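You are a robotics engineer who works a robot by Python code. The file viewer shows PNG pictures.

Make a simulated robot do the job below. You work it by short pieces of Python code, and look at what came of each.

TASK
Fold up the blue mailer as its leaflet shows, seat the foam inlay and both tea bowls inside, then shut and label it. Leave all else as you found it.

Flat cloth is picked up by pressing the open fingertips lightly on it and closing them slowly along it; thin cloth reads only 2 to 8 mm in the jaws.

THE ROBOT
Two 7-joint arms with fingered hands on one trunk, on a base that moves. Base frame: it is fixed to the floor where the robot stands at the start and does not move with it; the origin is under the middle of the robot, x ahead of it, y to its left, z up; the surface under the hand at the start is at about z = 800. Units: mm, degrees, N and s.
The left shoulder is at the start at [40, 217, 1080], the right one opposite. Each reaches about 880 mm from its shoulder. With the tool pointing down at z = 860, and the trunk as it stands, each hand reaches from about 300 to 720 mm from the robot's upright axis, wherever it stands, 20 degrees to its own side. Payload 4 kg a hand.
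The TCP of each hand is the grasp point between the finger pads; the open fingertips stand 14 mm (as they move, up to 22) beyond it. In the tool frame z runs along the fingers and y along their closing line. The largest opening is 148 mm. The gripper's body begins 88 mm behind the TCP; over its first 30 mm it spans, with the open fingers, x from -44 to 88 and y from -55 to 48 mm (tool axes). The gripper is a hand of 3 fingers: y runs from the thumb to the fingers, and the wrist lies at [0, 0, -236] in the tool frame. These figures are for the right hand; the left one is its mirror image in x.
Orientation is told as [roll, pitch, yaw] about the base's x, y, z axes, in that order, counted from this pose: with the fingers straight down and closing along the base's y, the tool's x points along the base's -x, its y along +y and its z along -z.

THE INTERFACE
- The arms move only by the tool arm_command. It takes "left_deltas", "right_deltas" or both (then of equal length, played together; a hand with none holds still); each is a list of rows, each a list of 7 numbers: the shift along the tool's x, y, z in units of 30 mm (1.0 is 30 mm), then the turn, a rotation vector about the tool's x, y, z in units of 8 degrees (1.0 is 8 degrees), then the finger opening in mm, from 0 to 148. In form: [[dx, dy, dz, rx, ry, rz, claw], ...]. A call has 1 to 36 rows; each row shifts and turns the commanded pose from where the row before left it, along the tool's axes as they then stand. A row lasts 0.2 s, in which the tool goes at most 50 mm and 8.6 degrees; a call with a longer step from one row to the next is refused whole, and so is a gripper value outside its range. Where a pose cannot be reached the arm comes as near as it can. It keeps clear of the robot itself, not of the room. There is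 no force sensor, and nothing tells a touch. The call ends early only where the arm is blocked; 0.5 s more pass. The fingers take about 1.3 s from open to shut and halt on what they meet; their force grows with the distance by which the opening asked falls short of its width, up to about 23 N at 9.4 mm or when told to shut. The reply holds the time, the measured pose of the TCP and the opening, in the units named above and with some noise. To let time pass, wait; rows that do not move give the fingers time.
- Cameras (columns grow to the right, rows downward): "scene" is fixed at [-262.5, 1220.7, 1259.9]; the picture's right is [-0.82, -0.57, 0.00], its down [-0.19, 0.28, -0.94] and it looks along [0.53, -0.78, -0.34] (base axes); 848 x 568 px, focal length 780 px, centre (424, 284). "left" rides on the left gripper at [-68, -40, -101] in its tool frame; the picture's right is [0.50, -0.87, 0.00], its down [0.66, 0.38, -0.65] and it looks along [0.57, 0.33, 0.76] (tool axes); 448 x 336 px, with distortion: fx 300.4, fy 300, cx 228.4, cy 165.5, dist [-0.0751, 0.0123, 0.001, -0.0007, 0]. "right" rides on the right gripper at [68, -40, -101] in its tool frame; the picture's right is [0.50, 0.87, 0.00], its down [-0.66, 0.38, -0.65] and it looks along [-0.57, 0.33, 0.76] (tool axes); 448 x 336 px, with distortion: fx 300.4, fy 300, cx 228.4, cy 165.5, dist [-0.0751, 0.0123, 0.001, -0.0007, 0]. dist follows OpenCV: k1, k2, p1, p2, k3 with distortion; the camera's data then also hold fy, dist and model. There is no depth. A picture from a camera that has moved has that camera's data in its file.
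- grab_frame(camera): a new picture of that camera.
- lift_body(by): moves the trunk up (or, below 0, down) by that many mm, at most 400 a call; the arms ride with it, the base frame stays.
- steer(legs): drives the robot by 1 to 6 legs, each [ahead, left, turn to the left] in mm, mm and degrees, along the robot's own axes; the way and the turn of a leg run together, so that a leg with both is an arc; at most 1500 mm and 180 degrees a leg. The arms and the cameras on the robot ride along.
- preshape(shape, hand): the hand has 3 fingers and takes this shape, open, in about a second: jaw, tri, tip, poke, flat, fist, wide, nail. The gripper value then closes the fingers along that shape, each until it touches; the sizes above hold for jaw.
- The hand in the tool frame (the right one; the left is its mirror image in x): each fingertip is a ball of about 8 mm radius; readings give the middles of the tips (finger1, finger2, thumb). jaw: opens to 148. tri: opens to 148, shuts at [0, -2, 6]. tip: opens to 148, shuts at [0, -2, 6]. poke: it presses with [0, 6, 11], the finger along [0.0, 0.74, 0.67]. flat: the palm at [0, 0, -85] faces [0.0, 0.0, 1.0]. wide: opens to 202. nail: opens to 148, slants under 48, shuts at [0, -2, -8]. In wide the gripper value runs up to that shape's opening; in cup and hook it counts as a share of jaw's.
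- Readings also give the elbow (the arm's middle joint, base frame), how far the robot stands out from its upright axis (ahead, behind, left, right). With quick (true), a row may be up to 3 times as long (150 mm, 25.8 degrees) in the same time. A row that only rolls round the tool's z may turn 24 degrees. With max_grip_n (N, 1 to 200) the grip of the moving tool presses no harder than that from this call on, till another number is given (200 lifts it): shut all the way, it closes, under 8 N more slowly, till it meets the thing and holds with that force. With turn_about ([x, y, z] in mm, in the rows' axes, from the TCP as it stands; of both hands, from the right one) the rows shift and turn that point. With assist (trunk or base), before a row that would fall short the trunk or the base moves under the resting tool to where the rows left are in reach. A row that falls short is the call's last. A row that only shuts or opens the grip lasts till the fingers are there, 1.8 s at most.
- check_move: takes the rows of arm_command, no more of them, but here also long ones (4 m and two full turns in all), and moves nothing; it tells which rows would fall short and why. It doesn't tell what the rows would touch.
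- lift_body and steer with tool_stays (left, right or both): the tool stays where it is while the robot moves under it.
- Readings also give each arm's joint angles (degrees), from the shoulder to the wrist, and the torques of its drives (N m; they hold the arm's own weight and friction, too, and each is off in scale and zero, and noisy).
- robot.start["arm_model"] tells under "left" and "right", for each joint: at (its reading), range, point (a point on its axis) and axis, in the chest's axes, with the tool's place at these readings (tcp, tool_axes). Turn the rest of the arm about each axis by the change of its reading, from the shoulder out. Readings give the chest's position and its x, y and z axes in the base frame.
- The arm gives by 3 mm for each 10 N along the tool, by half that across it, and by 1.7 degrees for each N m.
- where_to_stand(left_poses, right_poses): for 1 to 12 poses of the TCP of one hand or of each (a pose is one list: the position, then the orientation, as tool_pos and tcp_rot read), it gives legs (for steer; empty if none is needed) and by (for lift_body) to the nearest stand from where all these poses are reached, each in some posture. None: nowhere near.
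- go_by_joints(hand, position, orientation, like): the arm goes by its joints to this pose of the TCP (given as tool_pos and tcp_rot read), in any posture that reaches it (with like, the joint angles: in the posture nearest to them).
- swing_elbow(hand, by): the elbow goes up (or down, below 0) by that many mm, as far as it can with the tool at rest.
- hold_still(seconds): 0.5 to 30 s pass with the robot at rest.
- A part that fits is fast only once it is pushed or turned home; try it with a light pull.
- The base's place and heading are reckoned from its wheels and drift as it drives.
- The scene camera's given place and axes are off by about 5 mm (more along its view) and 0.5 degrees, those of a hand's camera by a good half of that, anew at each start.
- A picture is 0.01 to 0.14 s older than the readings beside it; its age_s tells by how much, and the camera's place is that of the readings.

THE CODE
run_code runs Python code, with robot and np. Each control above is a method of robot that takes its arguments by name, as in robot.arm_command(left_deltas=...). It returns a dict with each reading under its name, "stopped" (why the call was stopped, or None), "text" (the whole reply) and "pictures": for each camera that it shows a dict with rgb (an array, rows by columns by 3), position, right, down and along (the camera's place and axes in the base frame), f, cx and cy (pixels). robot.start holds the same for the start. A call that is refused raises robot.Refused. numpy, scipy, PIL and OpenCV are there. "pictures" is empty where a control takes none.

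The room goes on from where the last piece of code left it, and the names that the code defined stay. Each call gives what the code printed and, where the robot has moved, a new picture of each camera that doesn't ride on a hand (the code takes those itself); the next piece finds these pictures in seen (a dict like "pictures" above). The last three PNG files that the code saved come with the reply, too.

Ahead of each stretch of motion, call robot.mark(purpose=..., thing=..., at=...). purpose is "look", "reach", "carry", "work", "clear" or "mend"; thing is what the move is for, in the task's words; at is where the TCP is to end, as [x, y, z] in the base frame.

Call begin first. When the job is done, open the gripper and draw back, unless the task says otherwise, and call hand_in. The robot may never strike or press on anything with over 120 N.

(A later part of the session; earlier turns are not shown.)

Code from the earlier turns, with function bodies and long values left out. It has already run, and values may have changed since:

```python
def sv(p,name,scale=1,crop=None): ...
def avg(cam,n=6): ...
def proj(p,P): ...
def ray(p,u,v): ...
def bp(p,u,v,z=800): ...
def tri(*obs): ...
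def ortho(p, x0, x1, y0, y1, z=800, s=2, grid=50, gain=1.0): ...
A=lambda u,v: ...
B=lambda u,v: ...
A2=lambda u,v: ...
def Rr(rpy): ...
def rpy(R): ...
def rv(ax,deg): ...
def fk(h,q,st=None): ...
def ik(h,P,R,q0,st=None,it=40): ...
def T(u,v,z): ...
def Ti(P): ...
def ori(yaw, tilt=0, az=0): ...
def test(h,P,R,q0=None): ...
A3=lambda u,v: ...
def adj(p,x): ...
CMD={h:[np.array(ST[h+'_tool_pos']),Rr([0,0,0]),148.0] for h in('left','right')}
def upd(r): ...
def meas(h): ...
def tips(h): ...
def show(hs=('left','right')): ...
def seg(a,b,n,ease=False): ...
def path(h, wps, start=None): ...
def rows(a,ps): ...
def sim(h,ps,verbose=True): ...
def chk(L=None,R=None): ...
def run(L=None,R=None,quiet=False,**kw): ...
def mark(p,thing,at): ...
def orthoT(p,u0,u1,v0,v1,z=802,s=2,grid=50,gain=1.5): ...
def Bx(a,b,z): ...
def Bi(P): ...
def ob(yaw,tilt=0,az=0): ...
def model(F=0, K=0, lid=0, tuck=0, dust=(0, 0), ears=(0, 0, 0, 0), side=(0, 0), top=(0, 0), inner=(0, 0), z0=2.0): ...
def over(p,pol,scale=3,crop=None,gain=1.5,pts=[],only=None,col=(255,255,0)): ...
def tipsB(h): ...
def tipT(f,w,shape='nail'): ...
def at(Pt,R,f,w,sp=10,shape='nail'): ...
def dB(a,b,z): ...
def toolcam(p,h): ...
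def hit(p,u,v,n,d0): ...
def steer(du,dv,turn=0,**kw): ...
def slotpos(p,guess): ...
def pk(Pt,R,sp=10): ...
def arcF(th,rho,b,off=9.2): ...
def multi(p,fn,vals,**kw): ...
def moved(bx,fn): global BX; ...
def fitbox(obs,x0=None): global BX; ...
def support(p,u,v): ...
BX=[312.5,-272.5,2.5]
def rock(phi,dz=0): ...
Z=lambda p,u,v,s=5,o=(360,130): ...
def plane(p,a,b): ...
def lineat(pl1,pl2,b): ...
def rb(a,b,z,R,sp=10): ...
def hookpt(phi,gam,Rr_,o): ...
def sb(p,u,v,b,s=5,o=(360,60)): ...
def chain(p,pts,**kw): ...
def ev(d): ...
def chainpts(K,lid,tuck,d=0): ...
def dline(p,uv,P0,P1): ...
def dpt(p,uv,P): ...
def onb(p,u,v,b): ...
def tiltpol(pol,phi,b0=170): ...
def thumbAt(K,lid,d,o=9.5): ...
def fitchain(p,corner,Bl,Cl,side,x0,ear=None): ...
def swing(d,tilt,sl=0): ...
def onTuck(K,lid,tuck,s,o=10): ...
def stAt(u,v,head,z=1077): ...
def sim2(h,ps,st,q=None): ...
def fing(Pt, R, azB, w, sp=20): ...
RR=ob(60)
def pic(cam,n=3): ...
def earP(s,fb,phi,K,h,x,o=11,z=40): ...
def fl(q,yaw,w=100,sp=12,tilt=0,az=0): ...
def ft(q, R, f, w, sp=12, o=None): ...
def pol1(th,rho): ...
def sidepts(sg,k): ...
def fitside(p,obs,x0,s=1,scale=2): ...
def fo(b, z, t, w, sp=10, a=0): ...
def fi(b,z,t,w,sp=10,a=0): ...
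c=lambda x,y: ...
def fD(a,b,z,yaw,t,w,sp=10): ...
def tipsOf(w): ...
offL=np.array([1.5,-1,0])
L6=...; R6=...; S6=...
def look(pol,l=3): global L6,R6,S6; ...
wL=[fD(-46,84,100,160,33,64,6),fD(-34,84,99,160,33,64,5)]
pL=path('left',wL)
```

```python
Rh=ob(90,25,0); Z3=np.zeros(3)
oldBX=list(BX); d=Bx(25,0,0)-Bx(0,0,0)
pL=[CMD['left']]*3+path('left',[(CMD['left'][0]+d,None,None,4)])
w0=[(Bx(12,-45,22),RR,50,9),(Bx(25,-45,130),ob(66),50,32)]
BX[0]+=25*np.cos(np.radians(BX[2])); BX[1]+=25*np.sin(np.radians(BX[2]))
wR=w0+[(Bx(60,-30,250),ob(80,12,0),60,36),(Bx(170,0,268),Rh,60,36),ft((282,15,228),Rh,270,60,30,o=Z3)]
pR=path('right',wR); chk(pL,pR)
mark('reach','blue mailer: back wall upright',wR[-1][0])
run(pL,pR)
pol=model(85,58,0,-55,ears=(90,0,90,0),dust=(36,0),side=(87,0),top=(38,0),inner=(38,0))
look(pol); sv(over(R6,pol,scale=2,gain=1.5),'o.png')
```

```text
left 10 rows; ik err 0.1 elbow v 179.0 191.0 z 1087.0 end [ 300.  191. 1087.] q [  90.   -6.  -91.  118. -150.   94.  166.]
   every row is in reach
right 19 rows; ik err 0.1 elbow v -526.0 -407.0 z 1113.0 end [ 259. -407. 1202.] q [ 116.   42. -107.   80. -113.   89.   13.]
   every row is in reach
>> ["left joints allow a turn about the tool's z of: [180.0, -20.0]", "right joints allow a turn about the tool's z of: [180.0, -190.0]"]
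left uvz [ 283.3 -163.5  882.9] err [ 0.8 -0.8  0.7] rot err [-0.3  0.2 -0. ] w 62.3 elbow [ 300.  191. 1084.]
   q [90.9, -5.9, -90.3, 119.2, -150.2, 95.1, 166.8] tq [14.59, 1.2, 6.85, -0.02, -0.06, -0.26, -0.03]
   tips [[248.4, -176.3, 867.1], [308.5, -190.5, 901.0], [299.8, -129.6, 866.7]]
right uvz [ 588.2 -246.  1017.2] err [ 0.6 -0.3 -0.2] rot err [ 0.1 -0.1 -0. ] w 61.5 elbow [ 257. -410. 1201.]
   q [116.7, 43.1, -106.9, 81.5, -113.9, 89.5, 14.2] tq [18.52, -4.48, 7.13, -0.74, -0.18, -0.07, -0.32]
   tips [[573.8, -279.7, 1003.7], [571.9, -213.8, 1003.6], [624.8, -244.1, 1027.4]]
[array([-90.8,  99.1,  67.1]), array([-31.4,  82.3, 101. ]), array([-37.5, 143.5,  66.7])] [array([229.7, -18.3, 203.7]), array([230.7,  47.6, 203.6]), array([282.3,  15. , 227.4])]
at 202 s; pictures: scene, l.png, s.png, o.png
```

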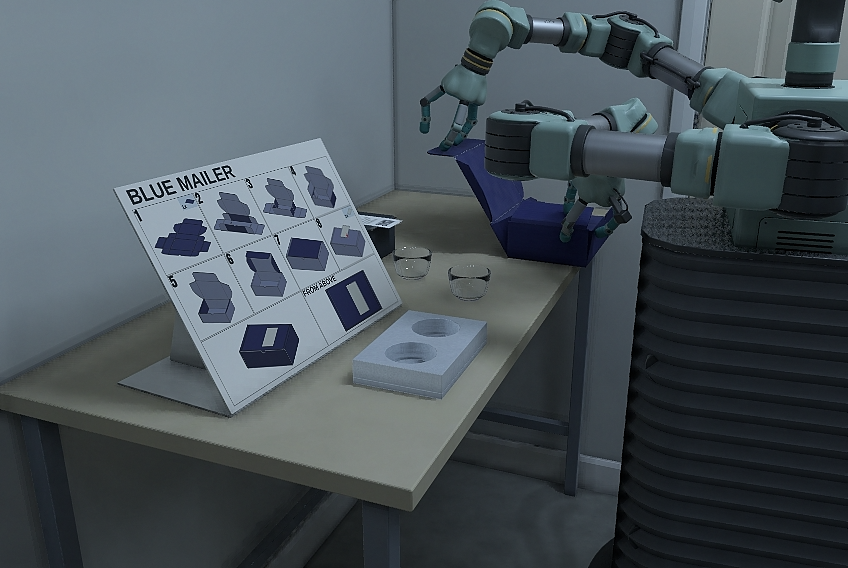

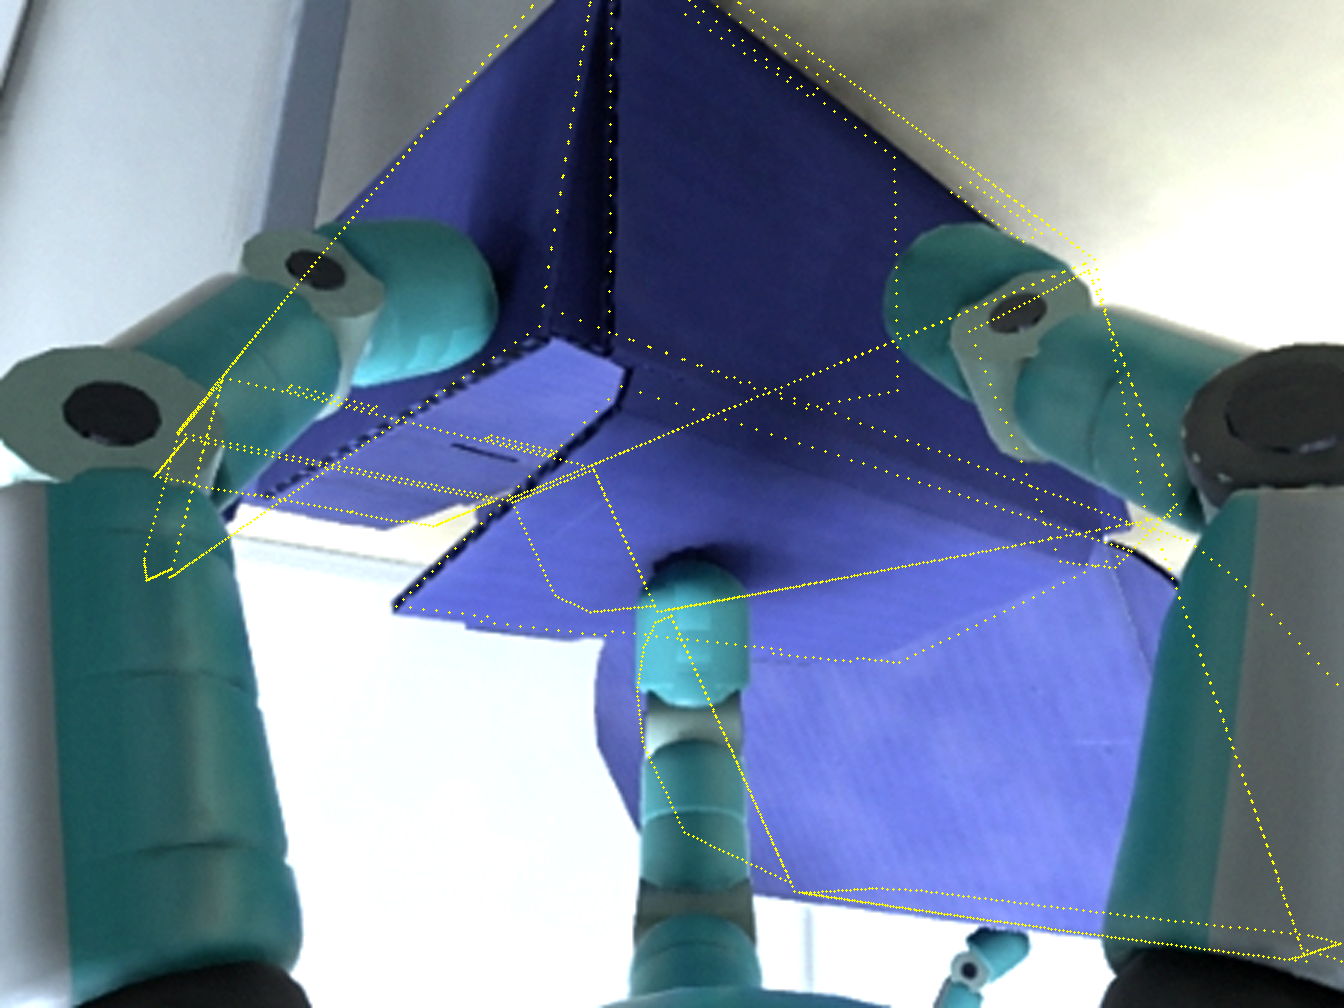

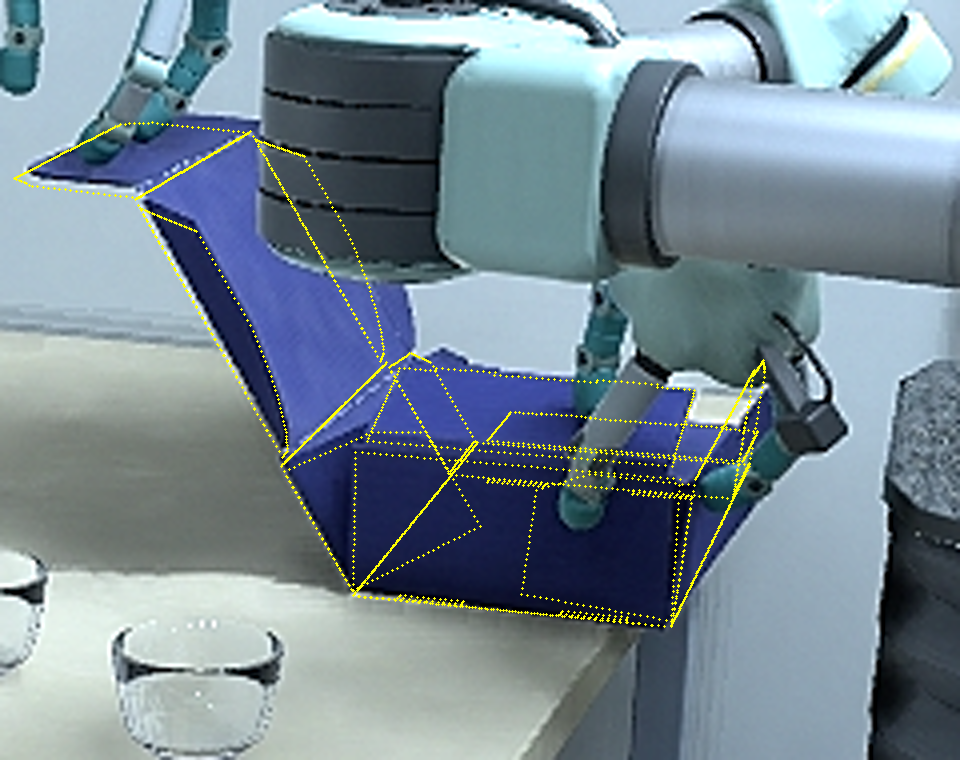

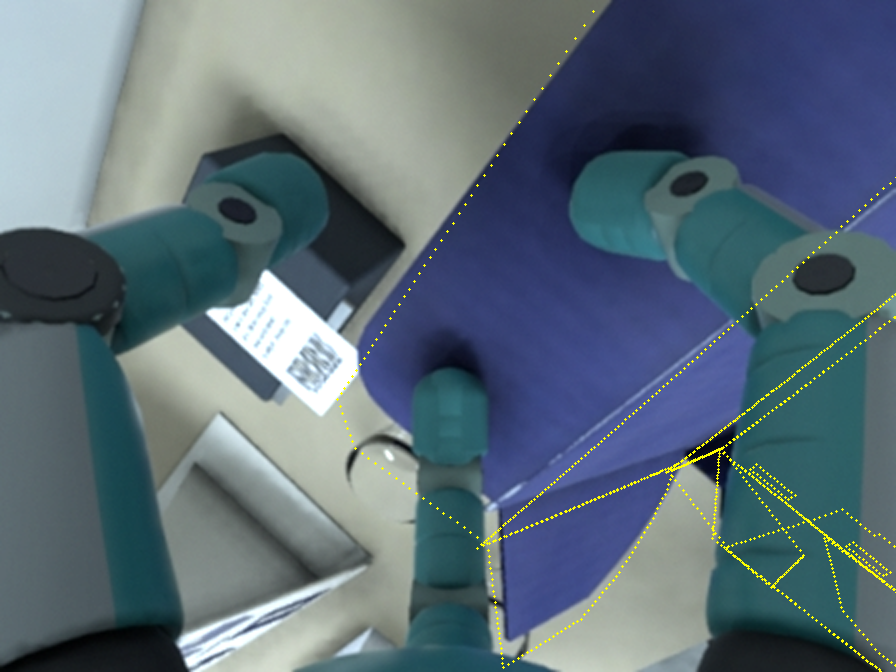

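```python
c=lambda x,y:(420+x/4,110+y/4)
fitbox([(S6,*c(668,630),(-76.5,117,1)),(S6,*c(353,592),(76.5,117,1)),(L6,452/3,445/3,(24,-110.5,2)),(L6,518/3,461/3,(55,-110.5,2)),(R6,495/2,510/2,(189,103,188)),(L6,610/3,355/3,(-76.5,121,74))])
pol=model(85,59,0,-55,ears=(90,0,90,0),dust=(36,0),side=(87,0),top=(38,0),inner=(38,0))
sv(over(R6,pol,scale=2,gain=1.5),'o.png');sv(over(L6,pol,scale=3,gain=2.5),'l.png'); sv(over(S6,pol,scale=4,gain=2,crop=(420,110,660,300)),'s.png')
print([Bi(t).round(1) for t in tipsB('left')],[Bi(t).round(1) for t in tipsB('right')])
```

```text
fit [ 343.1 -283.4   -0.7] res [-1.7 -1.5 -0.9 -1.   2.3 -1.4  1.4 -1.2  5.9  0.8  1.   0.2]
[array([-96. , 105.9,  67.1]), array([-35.7,  92.4, 101. ]), array([-45.2, 153.2,  66.7])] [array([230.6,   6.6, 203.7]), array([227.9,  72.4, 203.6]), array([281.2,  42.7, 227.4])]
at 202 s; pictures: o.png, l.png, s.png
```

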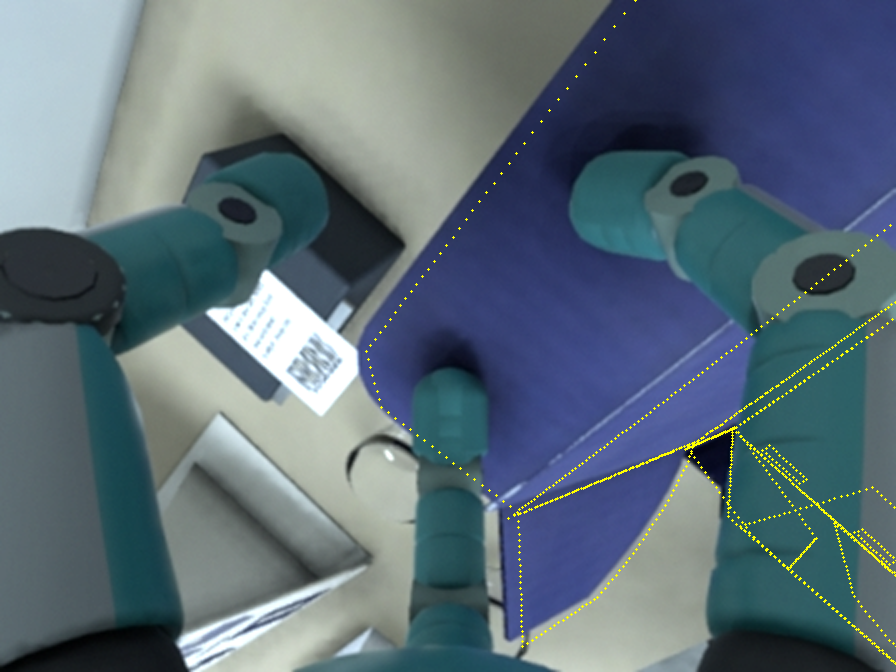

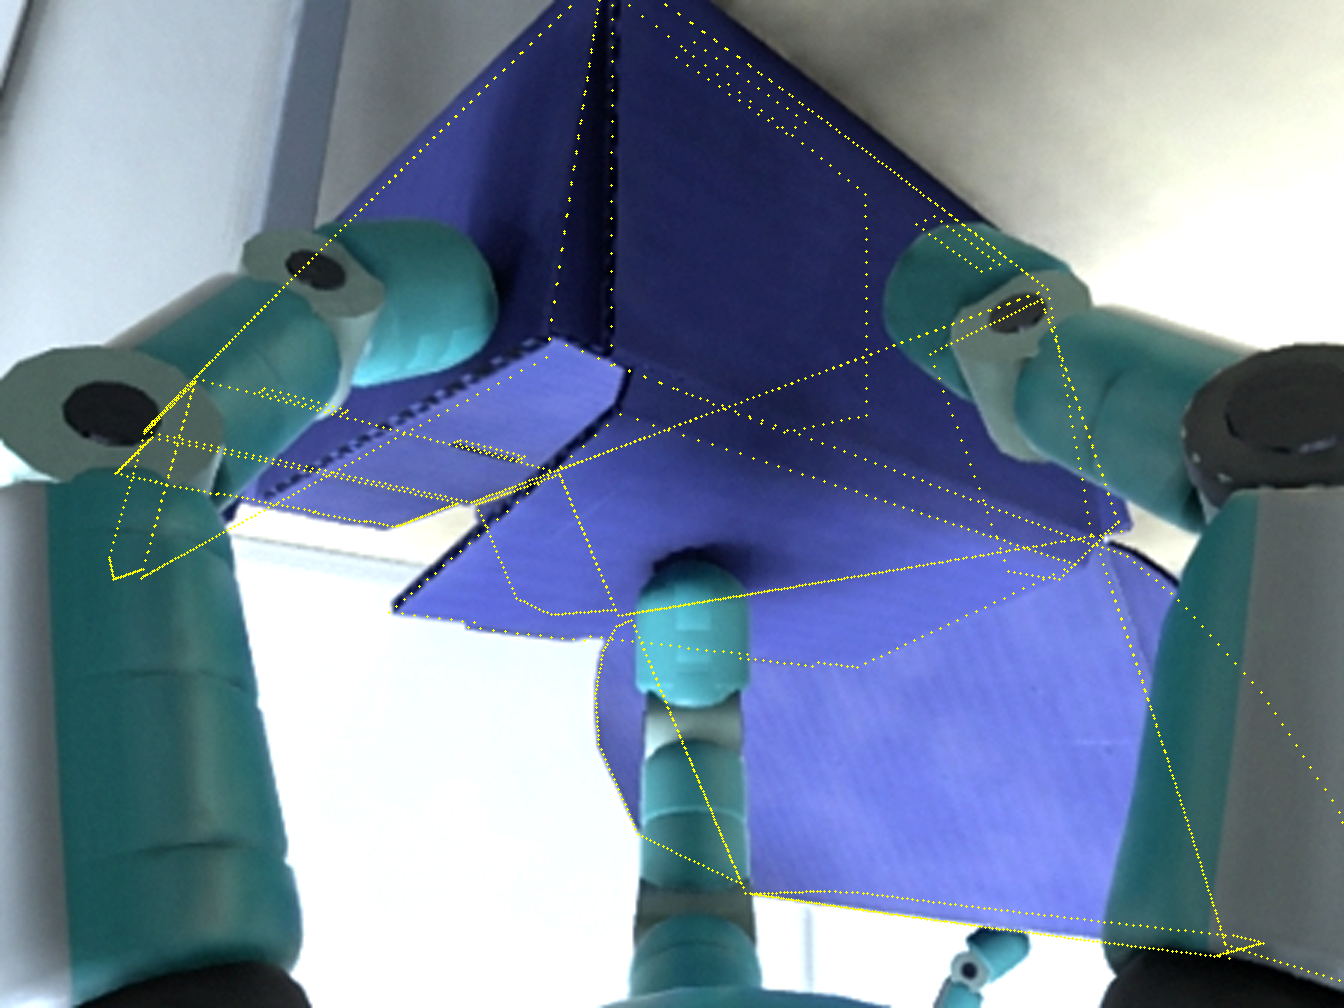

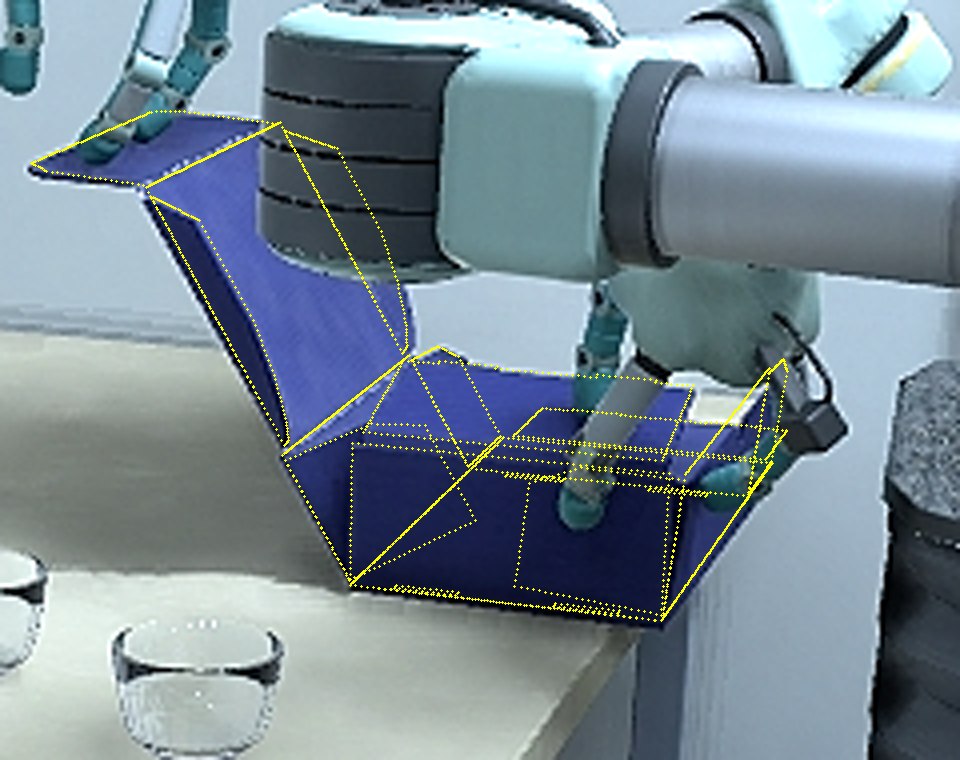

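```python
def fr2(a,z,t,w=118,sp=12,b=12):
    R=ob(90,t,0); m=(tipT(150,w,'jaw')+tipT(30,w,'jaw'))/2
    return (Bx(a,b,z)-R@m,R,float(w),sp)
wR=[fr2(250,218,22,85,15,28),fr2(281,212,18,118,15),fr2(281,176,17,118,14)]
for K,t in [(59,17),(68,14),(77,11),(84,8)]:
    C=chainpts(K,2,-56)[3]; wR.append(fr2(C[0]+10+3*(t/17)**1-4,C[1]-17,t,118,14)); print(K,C.round())
pR=path('right',wR); chk(R=pR)
if robot.check_move(right_deltas=rows(CMD['right'],pR))['text'].startswith('every'):
    mark('work','blue mailer: back wall upright',wR[-1][0])
    run(R=pR)
    pol=model(85,84,2,-56,ears=(90,0,90,0),dust=(36,0),side=(87,0),top=(36,0),inner=(36,0))
    look(pol); sv(over(R6,pol,scale=2,gain=1.5),'o.png')
```

```text
59 [252. 197.]
68 [219. 222.]
77 [183. 241.]
84 [153. 252.]
right 20 rows; ik err 0.3 elbow v -401.0 -315.0 z 1179.0 end [ 256. -396. 1233.] q [ 123.   39. -114.   70. -106.  110.   -3.]
   every row is in reach
>> ["right joints allow a turn about the tool's z of: [180.0, -170.0]"]
right uvz [ 535.7 -273.9 1045.5] err [-0.3 -0.2 -0.6] rot err [-0.1  0.  -0.3] w 117.7 elbow [ 252. -394. 1233.]
   q [123.4, 39.8, -113.4, 70.8, -106.5, 110.5, -2.5] tq [17.83, -5.92, 6.59, -1.66, 0.13, 0.2, -0.36]
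   tips [[502.5, -331.3, 1034.7], [504.1, -214.7, 1035.6], [603.5, -274.7, 1048.6]]
[array([-95.9, 105.7,  67. ]), array([-35.6,  92.3, 100.7]), array([-45.2, 153.1,  66.6])] [array([160. , -45.9, 234.7]), array([160.2,  70.7, 235.6]), array([260.3,  11.9, 248.6])]
at 207 s; pictures: scene, l.png, s.png, o.png
```

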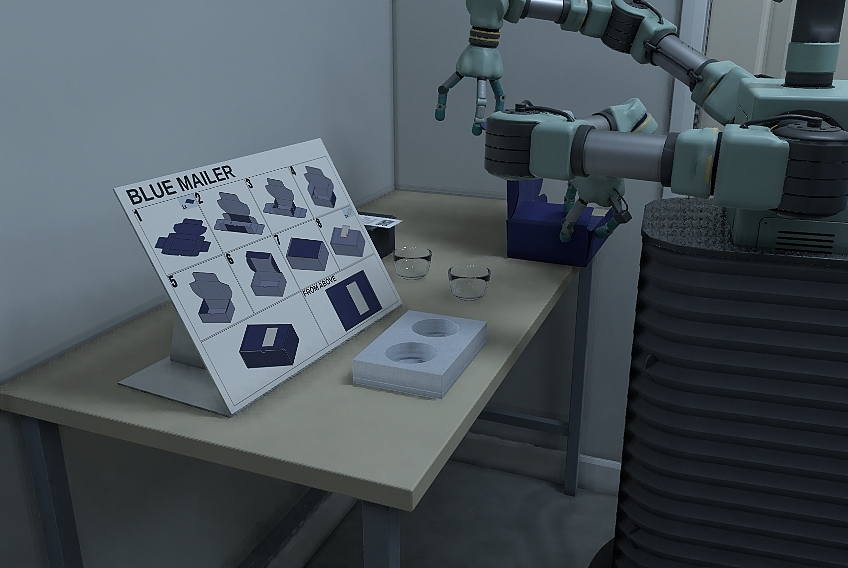

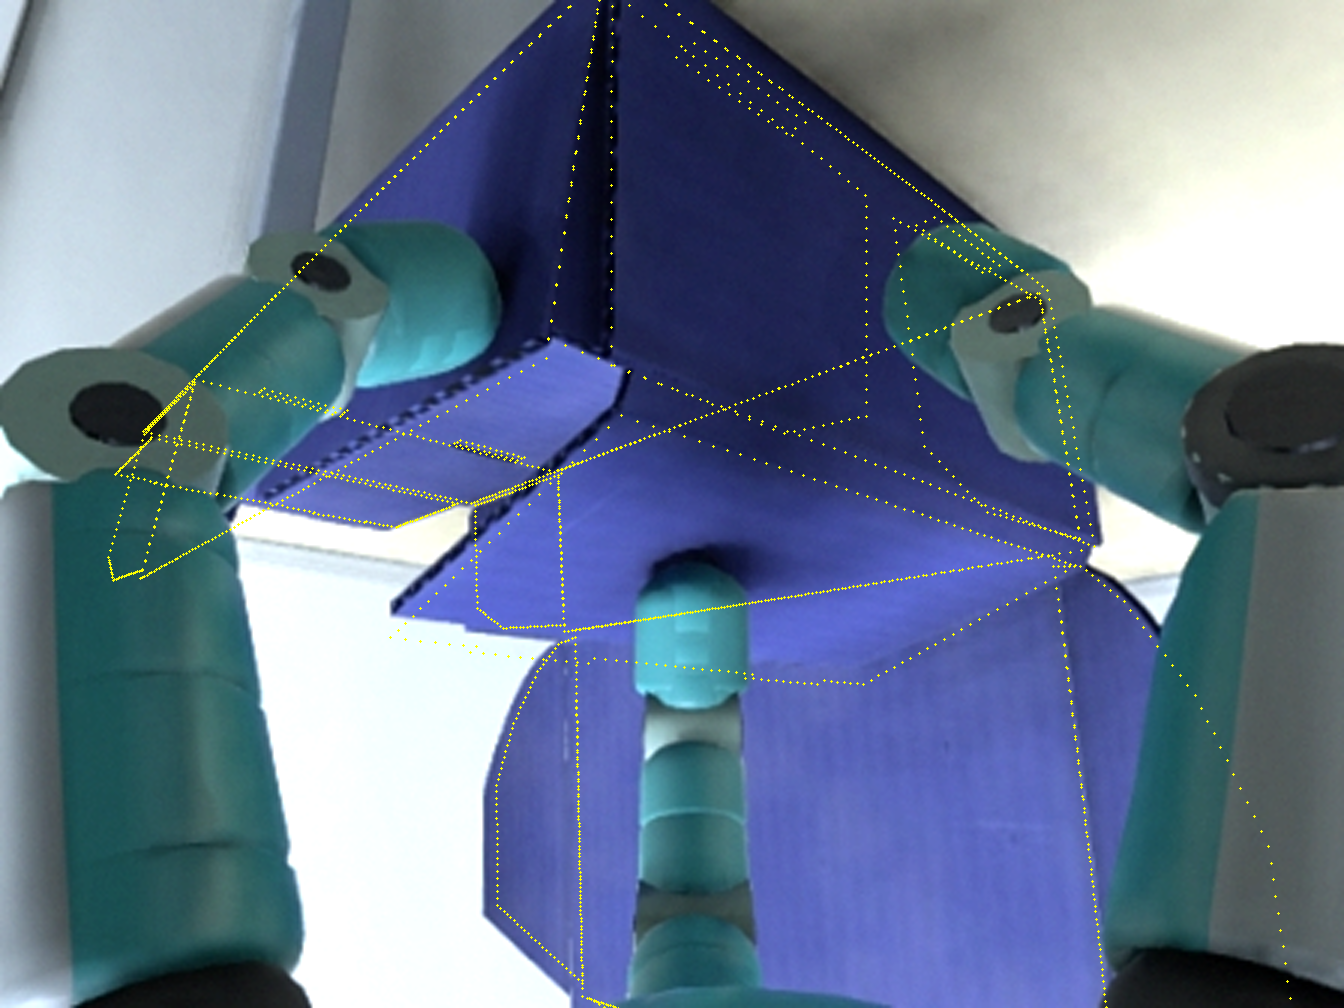

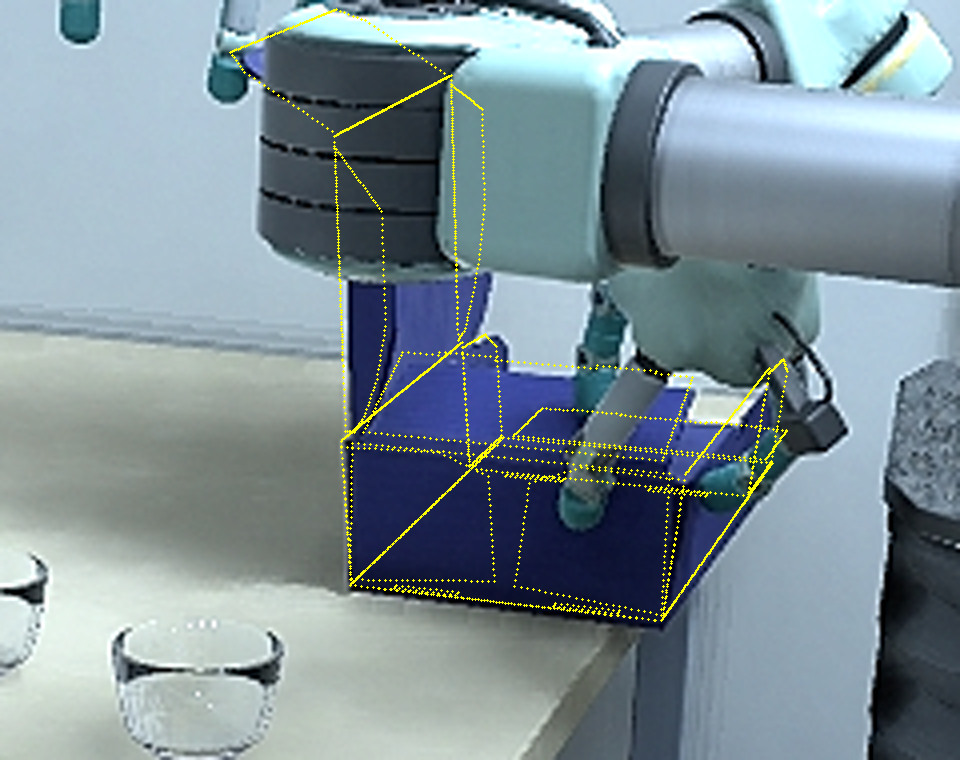

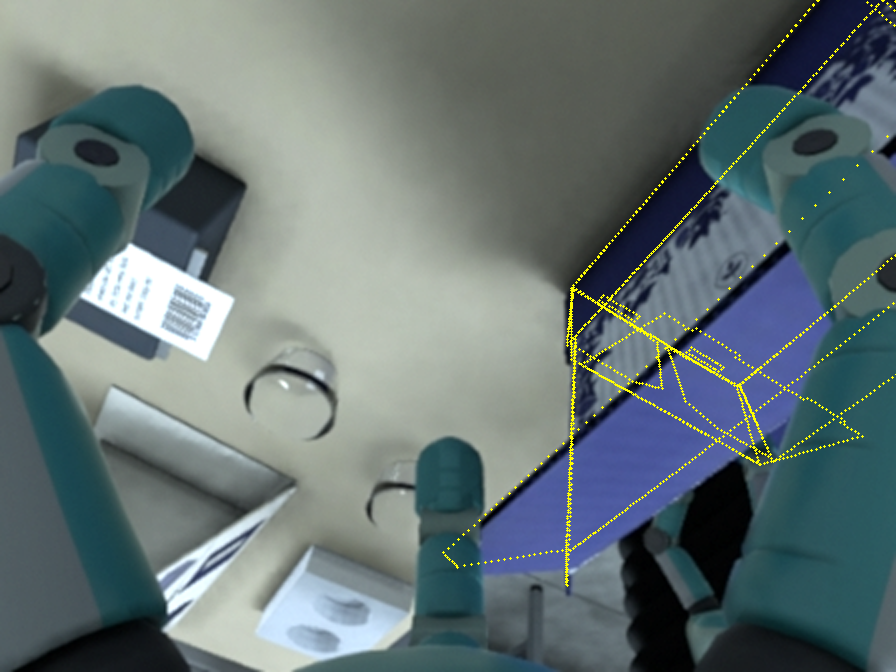

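```python
RA=R6
w=CMD['left']; print(tipsOf(w))
y0=160+3.2
def fP3(b,z,t,yaw=y0,a3=-96.0,sp=6):
    w=fD(0,b,z,yaw,t,64,sp); p3=Bi(w[0]+w[1]@tipT(150,64,'jaw'))-offL
    return fD(a3-p3[0],b,z,yaw,t,64,sp)
wL=[fP3(91,88,27),fP3(81,77,19),fP3(70,68,11),fP3(61,61,6)]
for w in wL: print(tipsOf(w))
pL=path('left',wL); chk(pL)
```

```text
[[-38.0, 94.0, 99.0], [-98.0, 107.0, 66.0], [-48.0, 154.0, 66.0]]
[[-34.0, 91.0, 88.0], [-96.0, 106.0, 61.0], [-45.0, 154.0, 61.0]]
[[-32.0, 81.0, 77.0], [-96.0, 99.0, 57.0], [-45.0, 146.0, 57.0]]
[[-30.0, 70.0, 68.0], [-96.0, 89.0, 57.0], [-45.0, 137.0, 57.0]]
[[-30.0, 61.0, 61.0], [-96.0, 81.0, 55.0], [-45.0, 128.0, 55.0]]
left 11 rows; ik err 0.0 elbow v 104.0 186.0 z 1086.0 end [ 285.  104. 1104.] q [  94.  -19.  -91.   85. -122.  102.  140.]
   every row is in reach
at 207 s; pictures: scene
```

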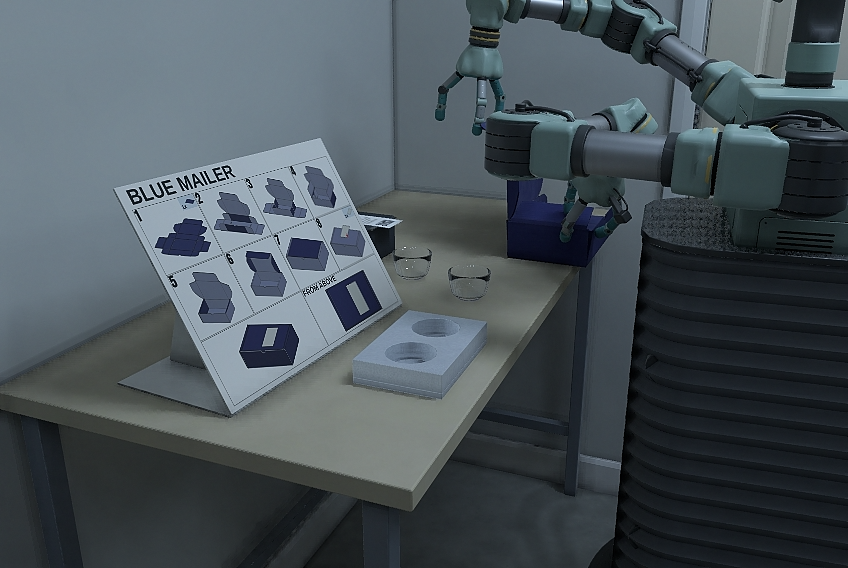

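```python
mark('work','blue mailer: left inner wall',wL[-1][0])
run(path('left',wL[:2]))
pol=model(85,85,2,-56,ears=(90,0,90,0),dust=(36,0),side=(85,0),top=(55,0),inner=(55,0))
look(pol)
```

```text
>> ["left joints allow a turn about the tool's z of: [340.0, -40.0]"]
left uvz [ 286.8 -173.9  870. ] err [ 0.  -0.2  0.3] rot err [-0.3 -0.  -0.4] w 62.0 elbow [ 297.  158. 1091.]
   q [92.1, -11.2, -89.1, 104.4, -134.9, 97.2, 154.4] tq [14.88, 1.11, 6.56, -0.59, -0.15, -0.26, -0.06]
   tips [[250.1, -184.2, 856.2], [314.6, -202.7, 877.4], [301.3, -137.5, 857.7]]
[array([-94.2,  98.1,  56.2]), array([-29.5,  80.3,  77.4]), array([-43.5, 145.3,  57.7])] [array([160.2, -45.8, 234.8]), array([159. ,  70. , 235.5]), array([260.5,  12.1, 248.6])]
at 209 s; pictures: scene, l.png, s.png, o.png
```

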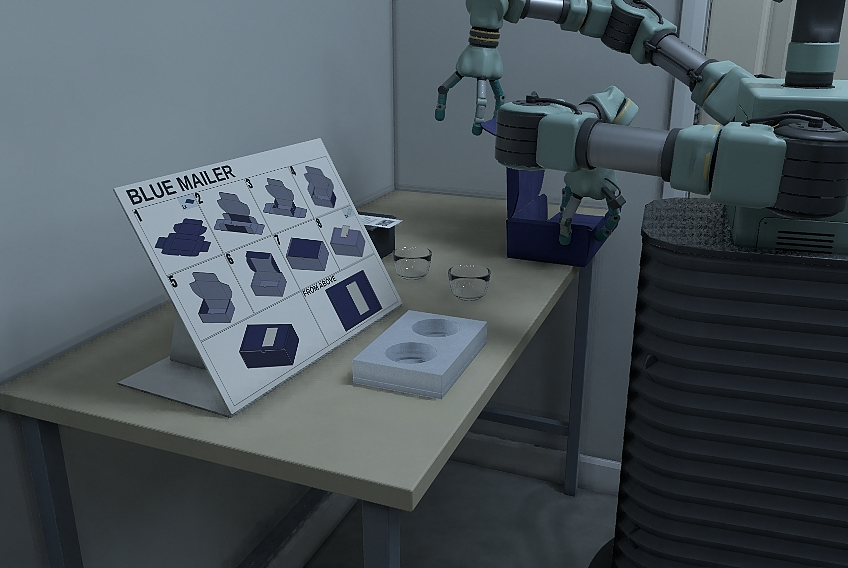

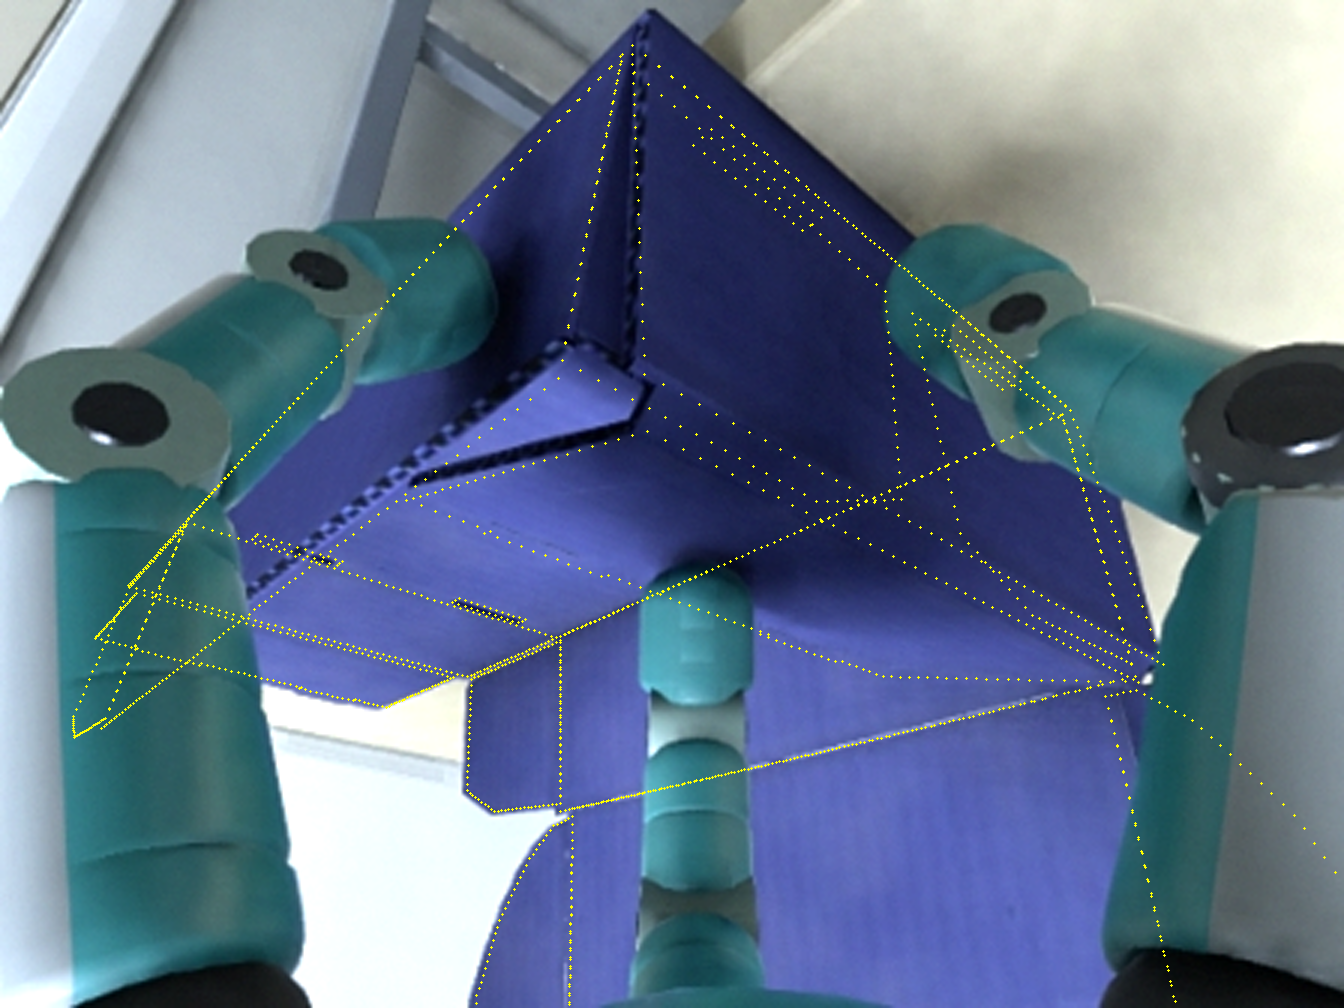

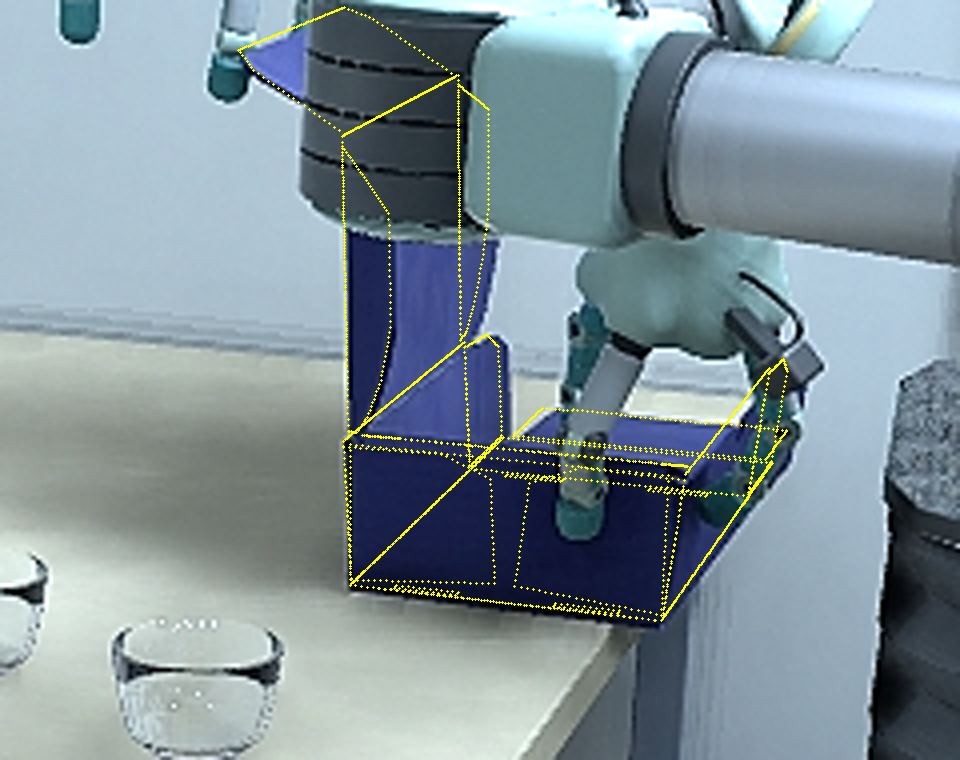

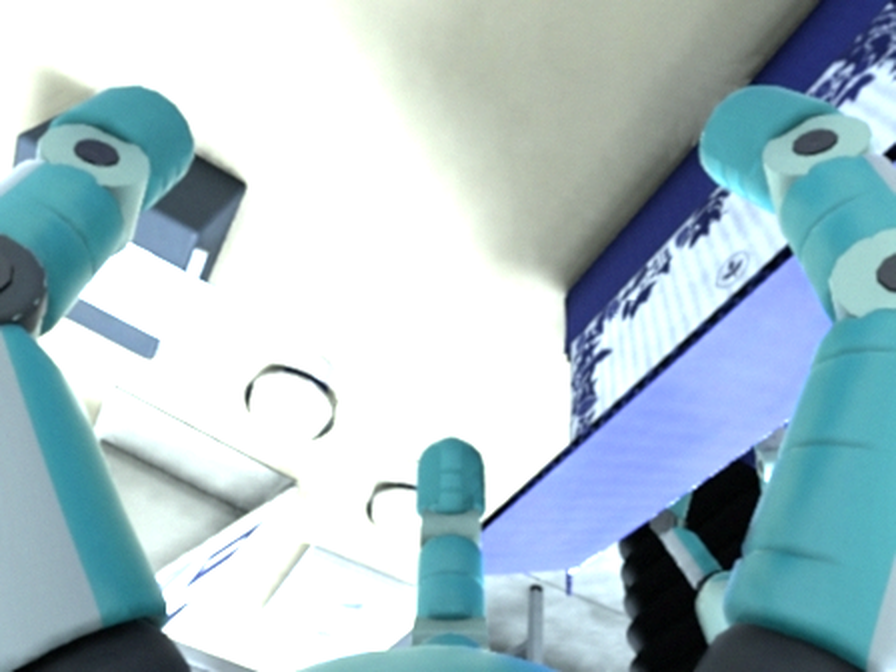

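```python
wL=[fP3(71,67,11),fP3(65,56,5)]
run(path('left',wL))
pol=model(85,85,2,-56,ears=(90,0,90,0),dust=(36,0),side=(87,0),top=(64,0),inner=(64,0))
look(pol)
```

```text
>> ["left joints allow a turn about the tool's z of: [310.0, -50.0]"]
left uvz [ 287.2 -189.9  857.5] err [-1.1 -0.6 -1. ] rot err [-0.2  0.3 -0. ] w 62.4 elbow [ 286.  108. 1098.]
   q [93.6, -19.1, -90.7, 85.4, -122.4, 102.7, 139.9] tq [15.62, 1.14, 6.77, -0.28, 0.06, -0.02, -0.16]
   tips [[249.1, -199.1, 850.4], [313.7, -219.6, 854.8], [299.7, -151.6, 849.7]]
[array([-95. ,  83.1,  50.4]), array([-30.1,  63.3,  54.8]), array([-45. , 131.2,  49.7])] [array([160.2, -45.9, 234.9]), array([161. ,  69.8, 234.2]), array([260.5,  12.1, 248.7])]
at 210 s; pictures: scene, l.png, s.png, o.png
```

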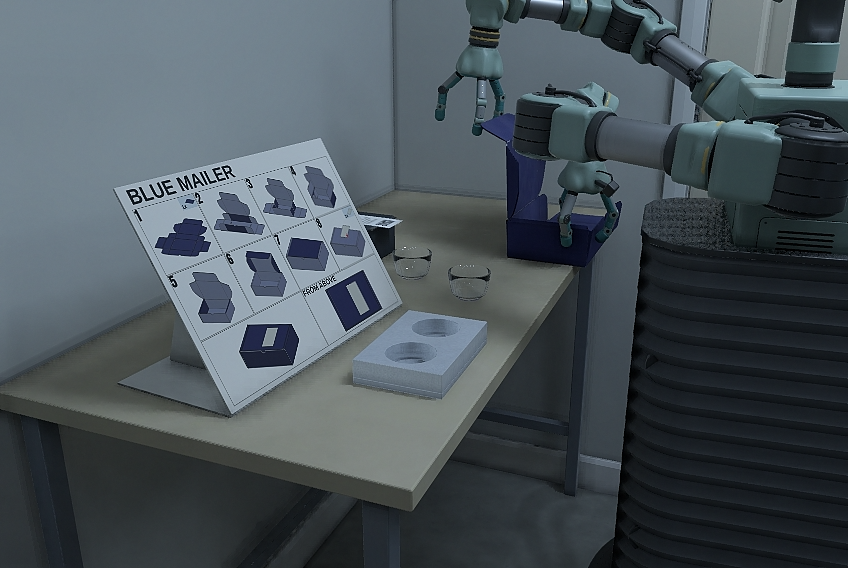

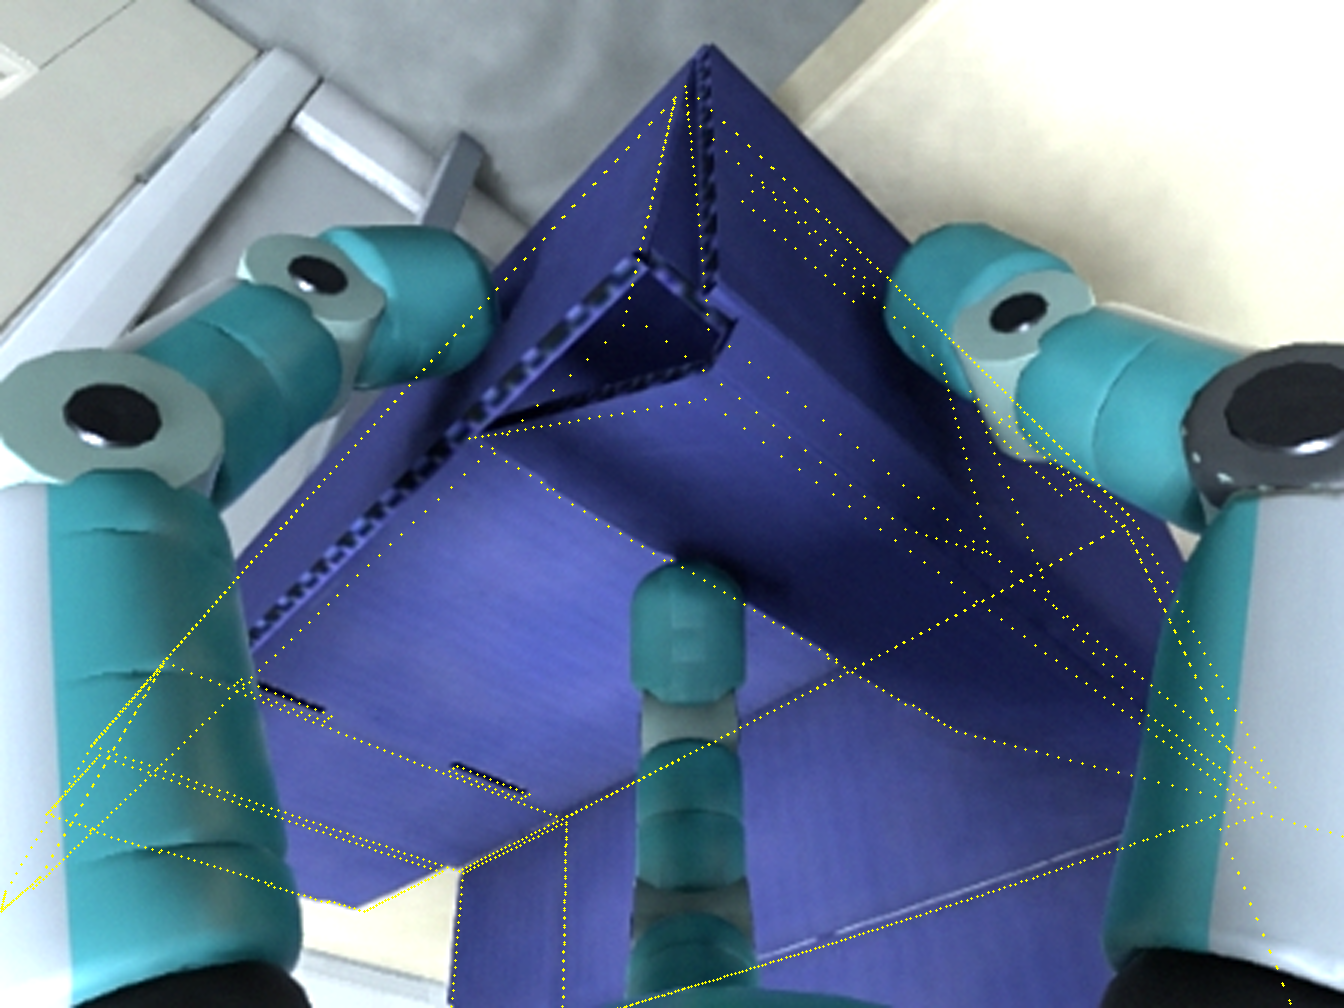

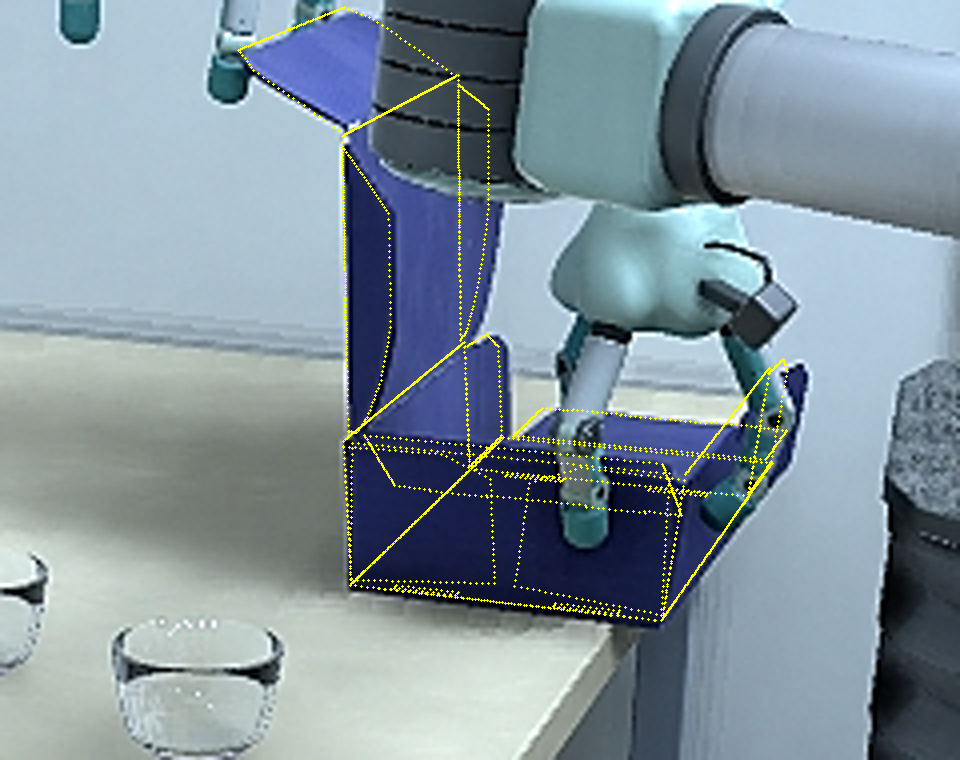

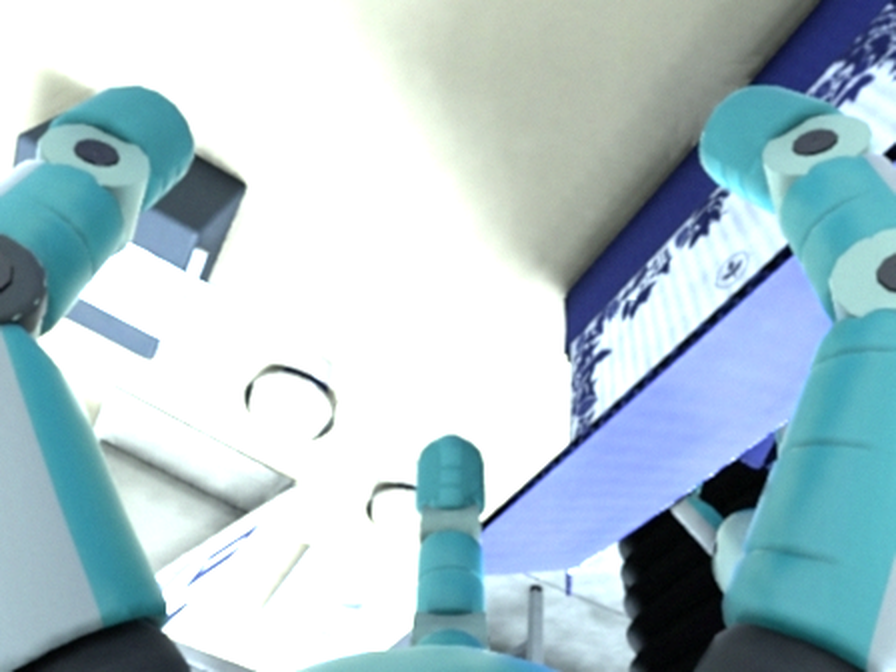

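```python
BX[1]+=4
wR=[fr2(192,232,8,110,14,8),fr2(200,285,6,80,25,0),(Bx(60,-55,290),ob(70),50,36),(Bx(10,-55,215),RR,50,36),(Bx(10,-50,40),RR,50,32),(Bx(10,-50,14),RR,50,13),(Bx(10,-50,3),RR,50,5)]
pR=path('right',wR); chk(R=pR)
mark('reach','blue mailer: hold the base',wR[-1][0])
run(R=pR)
pol=model(85,79,0,-56,ears=(90,0,90,0),dust=(36,0),side=(89,0),top=(63,0),inner=(63,0))
look(pol); sv(over(R6,pol,scale=2,gain=3),'o.png')
```

```text
right 25 rows; ik err 0.3 elbow v -527.0 -335.0 z 1111.0 end [ 167. -525. 1111.] q [ 107.   68. -119.  117. -117.   89.   54.]
   every row is in reach
>> ["right joints allow a turn about the tool's z of: [120.0, -230.0]"]
right uvz [ 352.8 -329.2  816.6] err [ 0.3  0.3 13.6] rot err [-0.3 -0.3 -0.1] w 52.9 elbow [ 163. -526. 1118.]
   q [109.8, 68.5, -120.1, 117.5, -116.6, 91.2, 52.9] tq [0.81, -5.47, -1.1, 0.8, -0.02, -1.31, -0.41]
   tips [[323.9, -348.3, 811.6], [350.6, -297.2, 811.4], [382.8, -343.9, 811.7]]
[array([-95.6,  80.2,  50.8]), array([-29.9,  60.2,  55.4]), array([-45.6, 128.3,  50.3])] [array([-18.3, -69.2,  11.6]), array([  7.8, -17.7,  11.4]), array([ 40.6, -64. ,  11.7])]
at 216 s; pictures: scene, l.png, s.png, o.png
```

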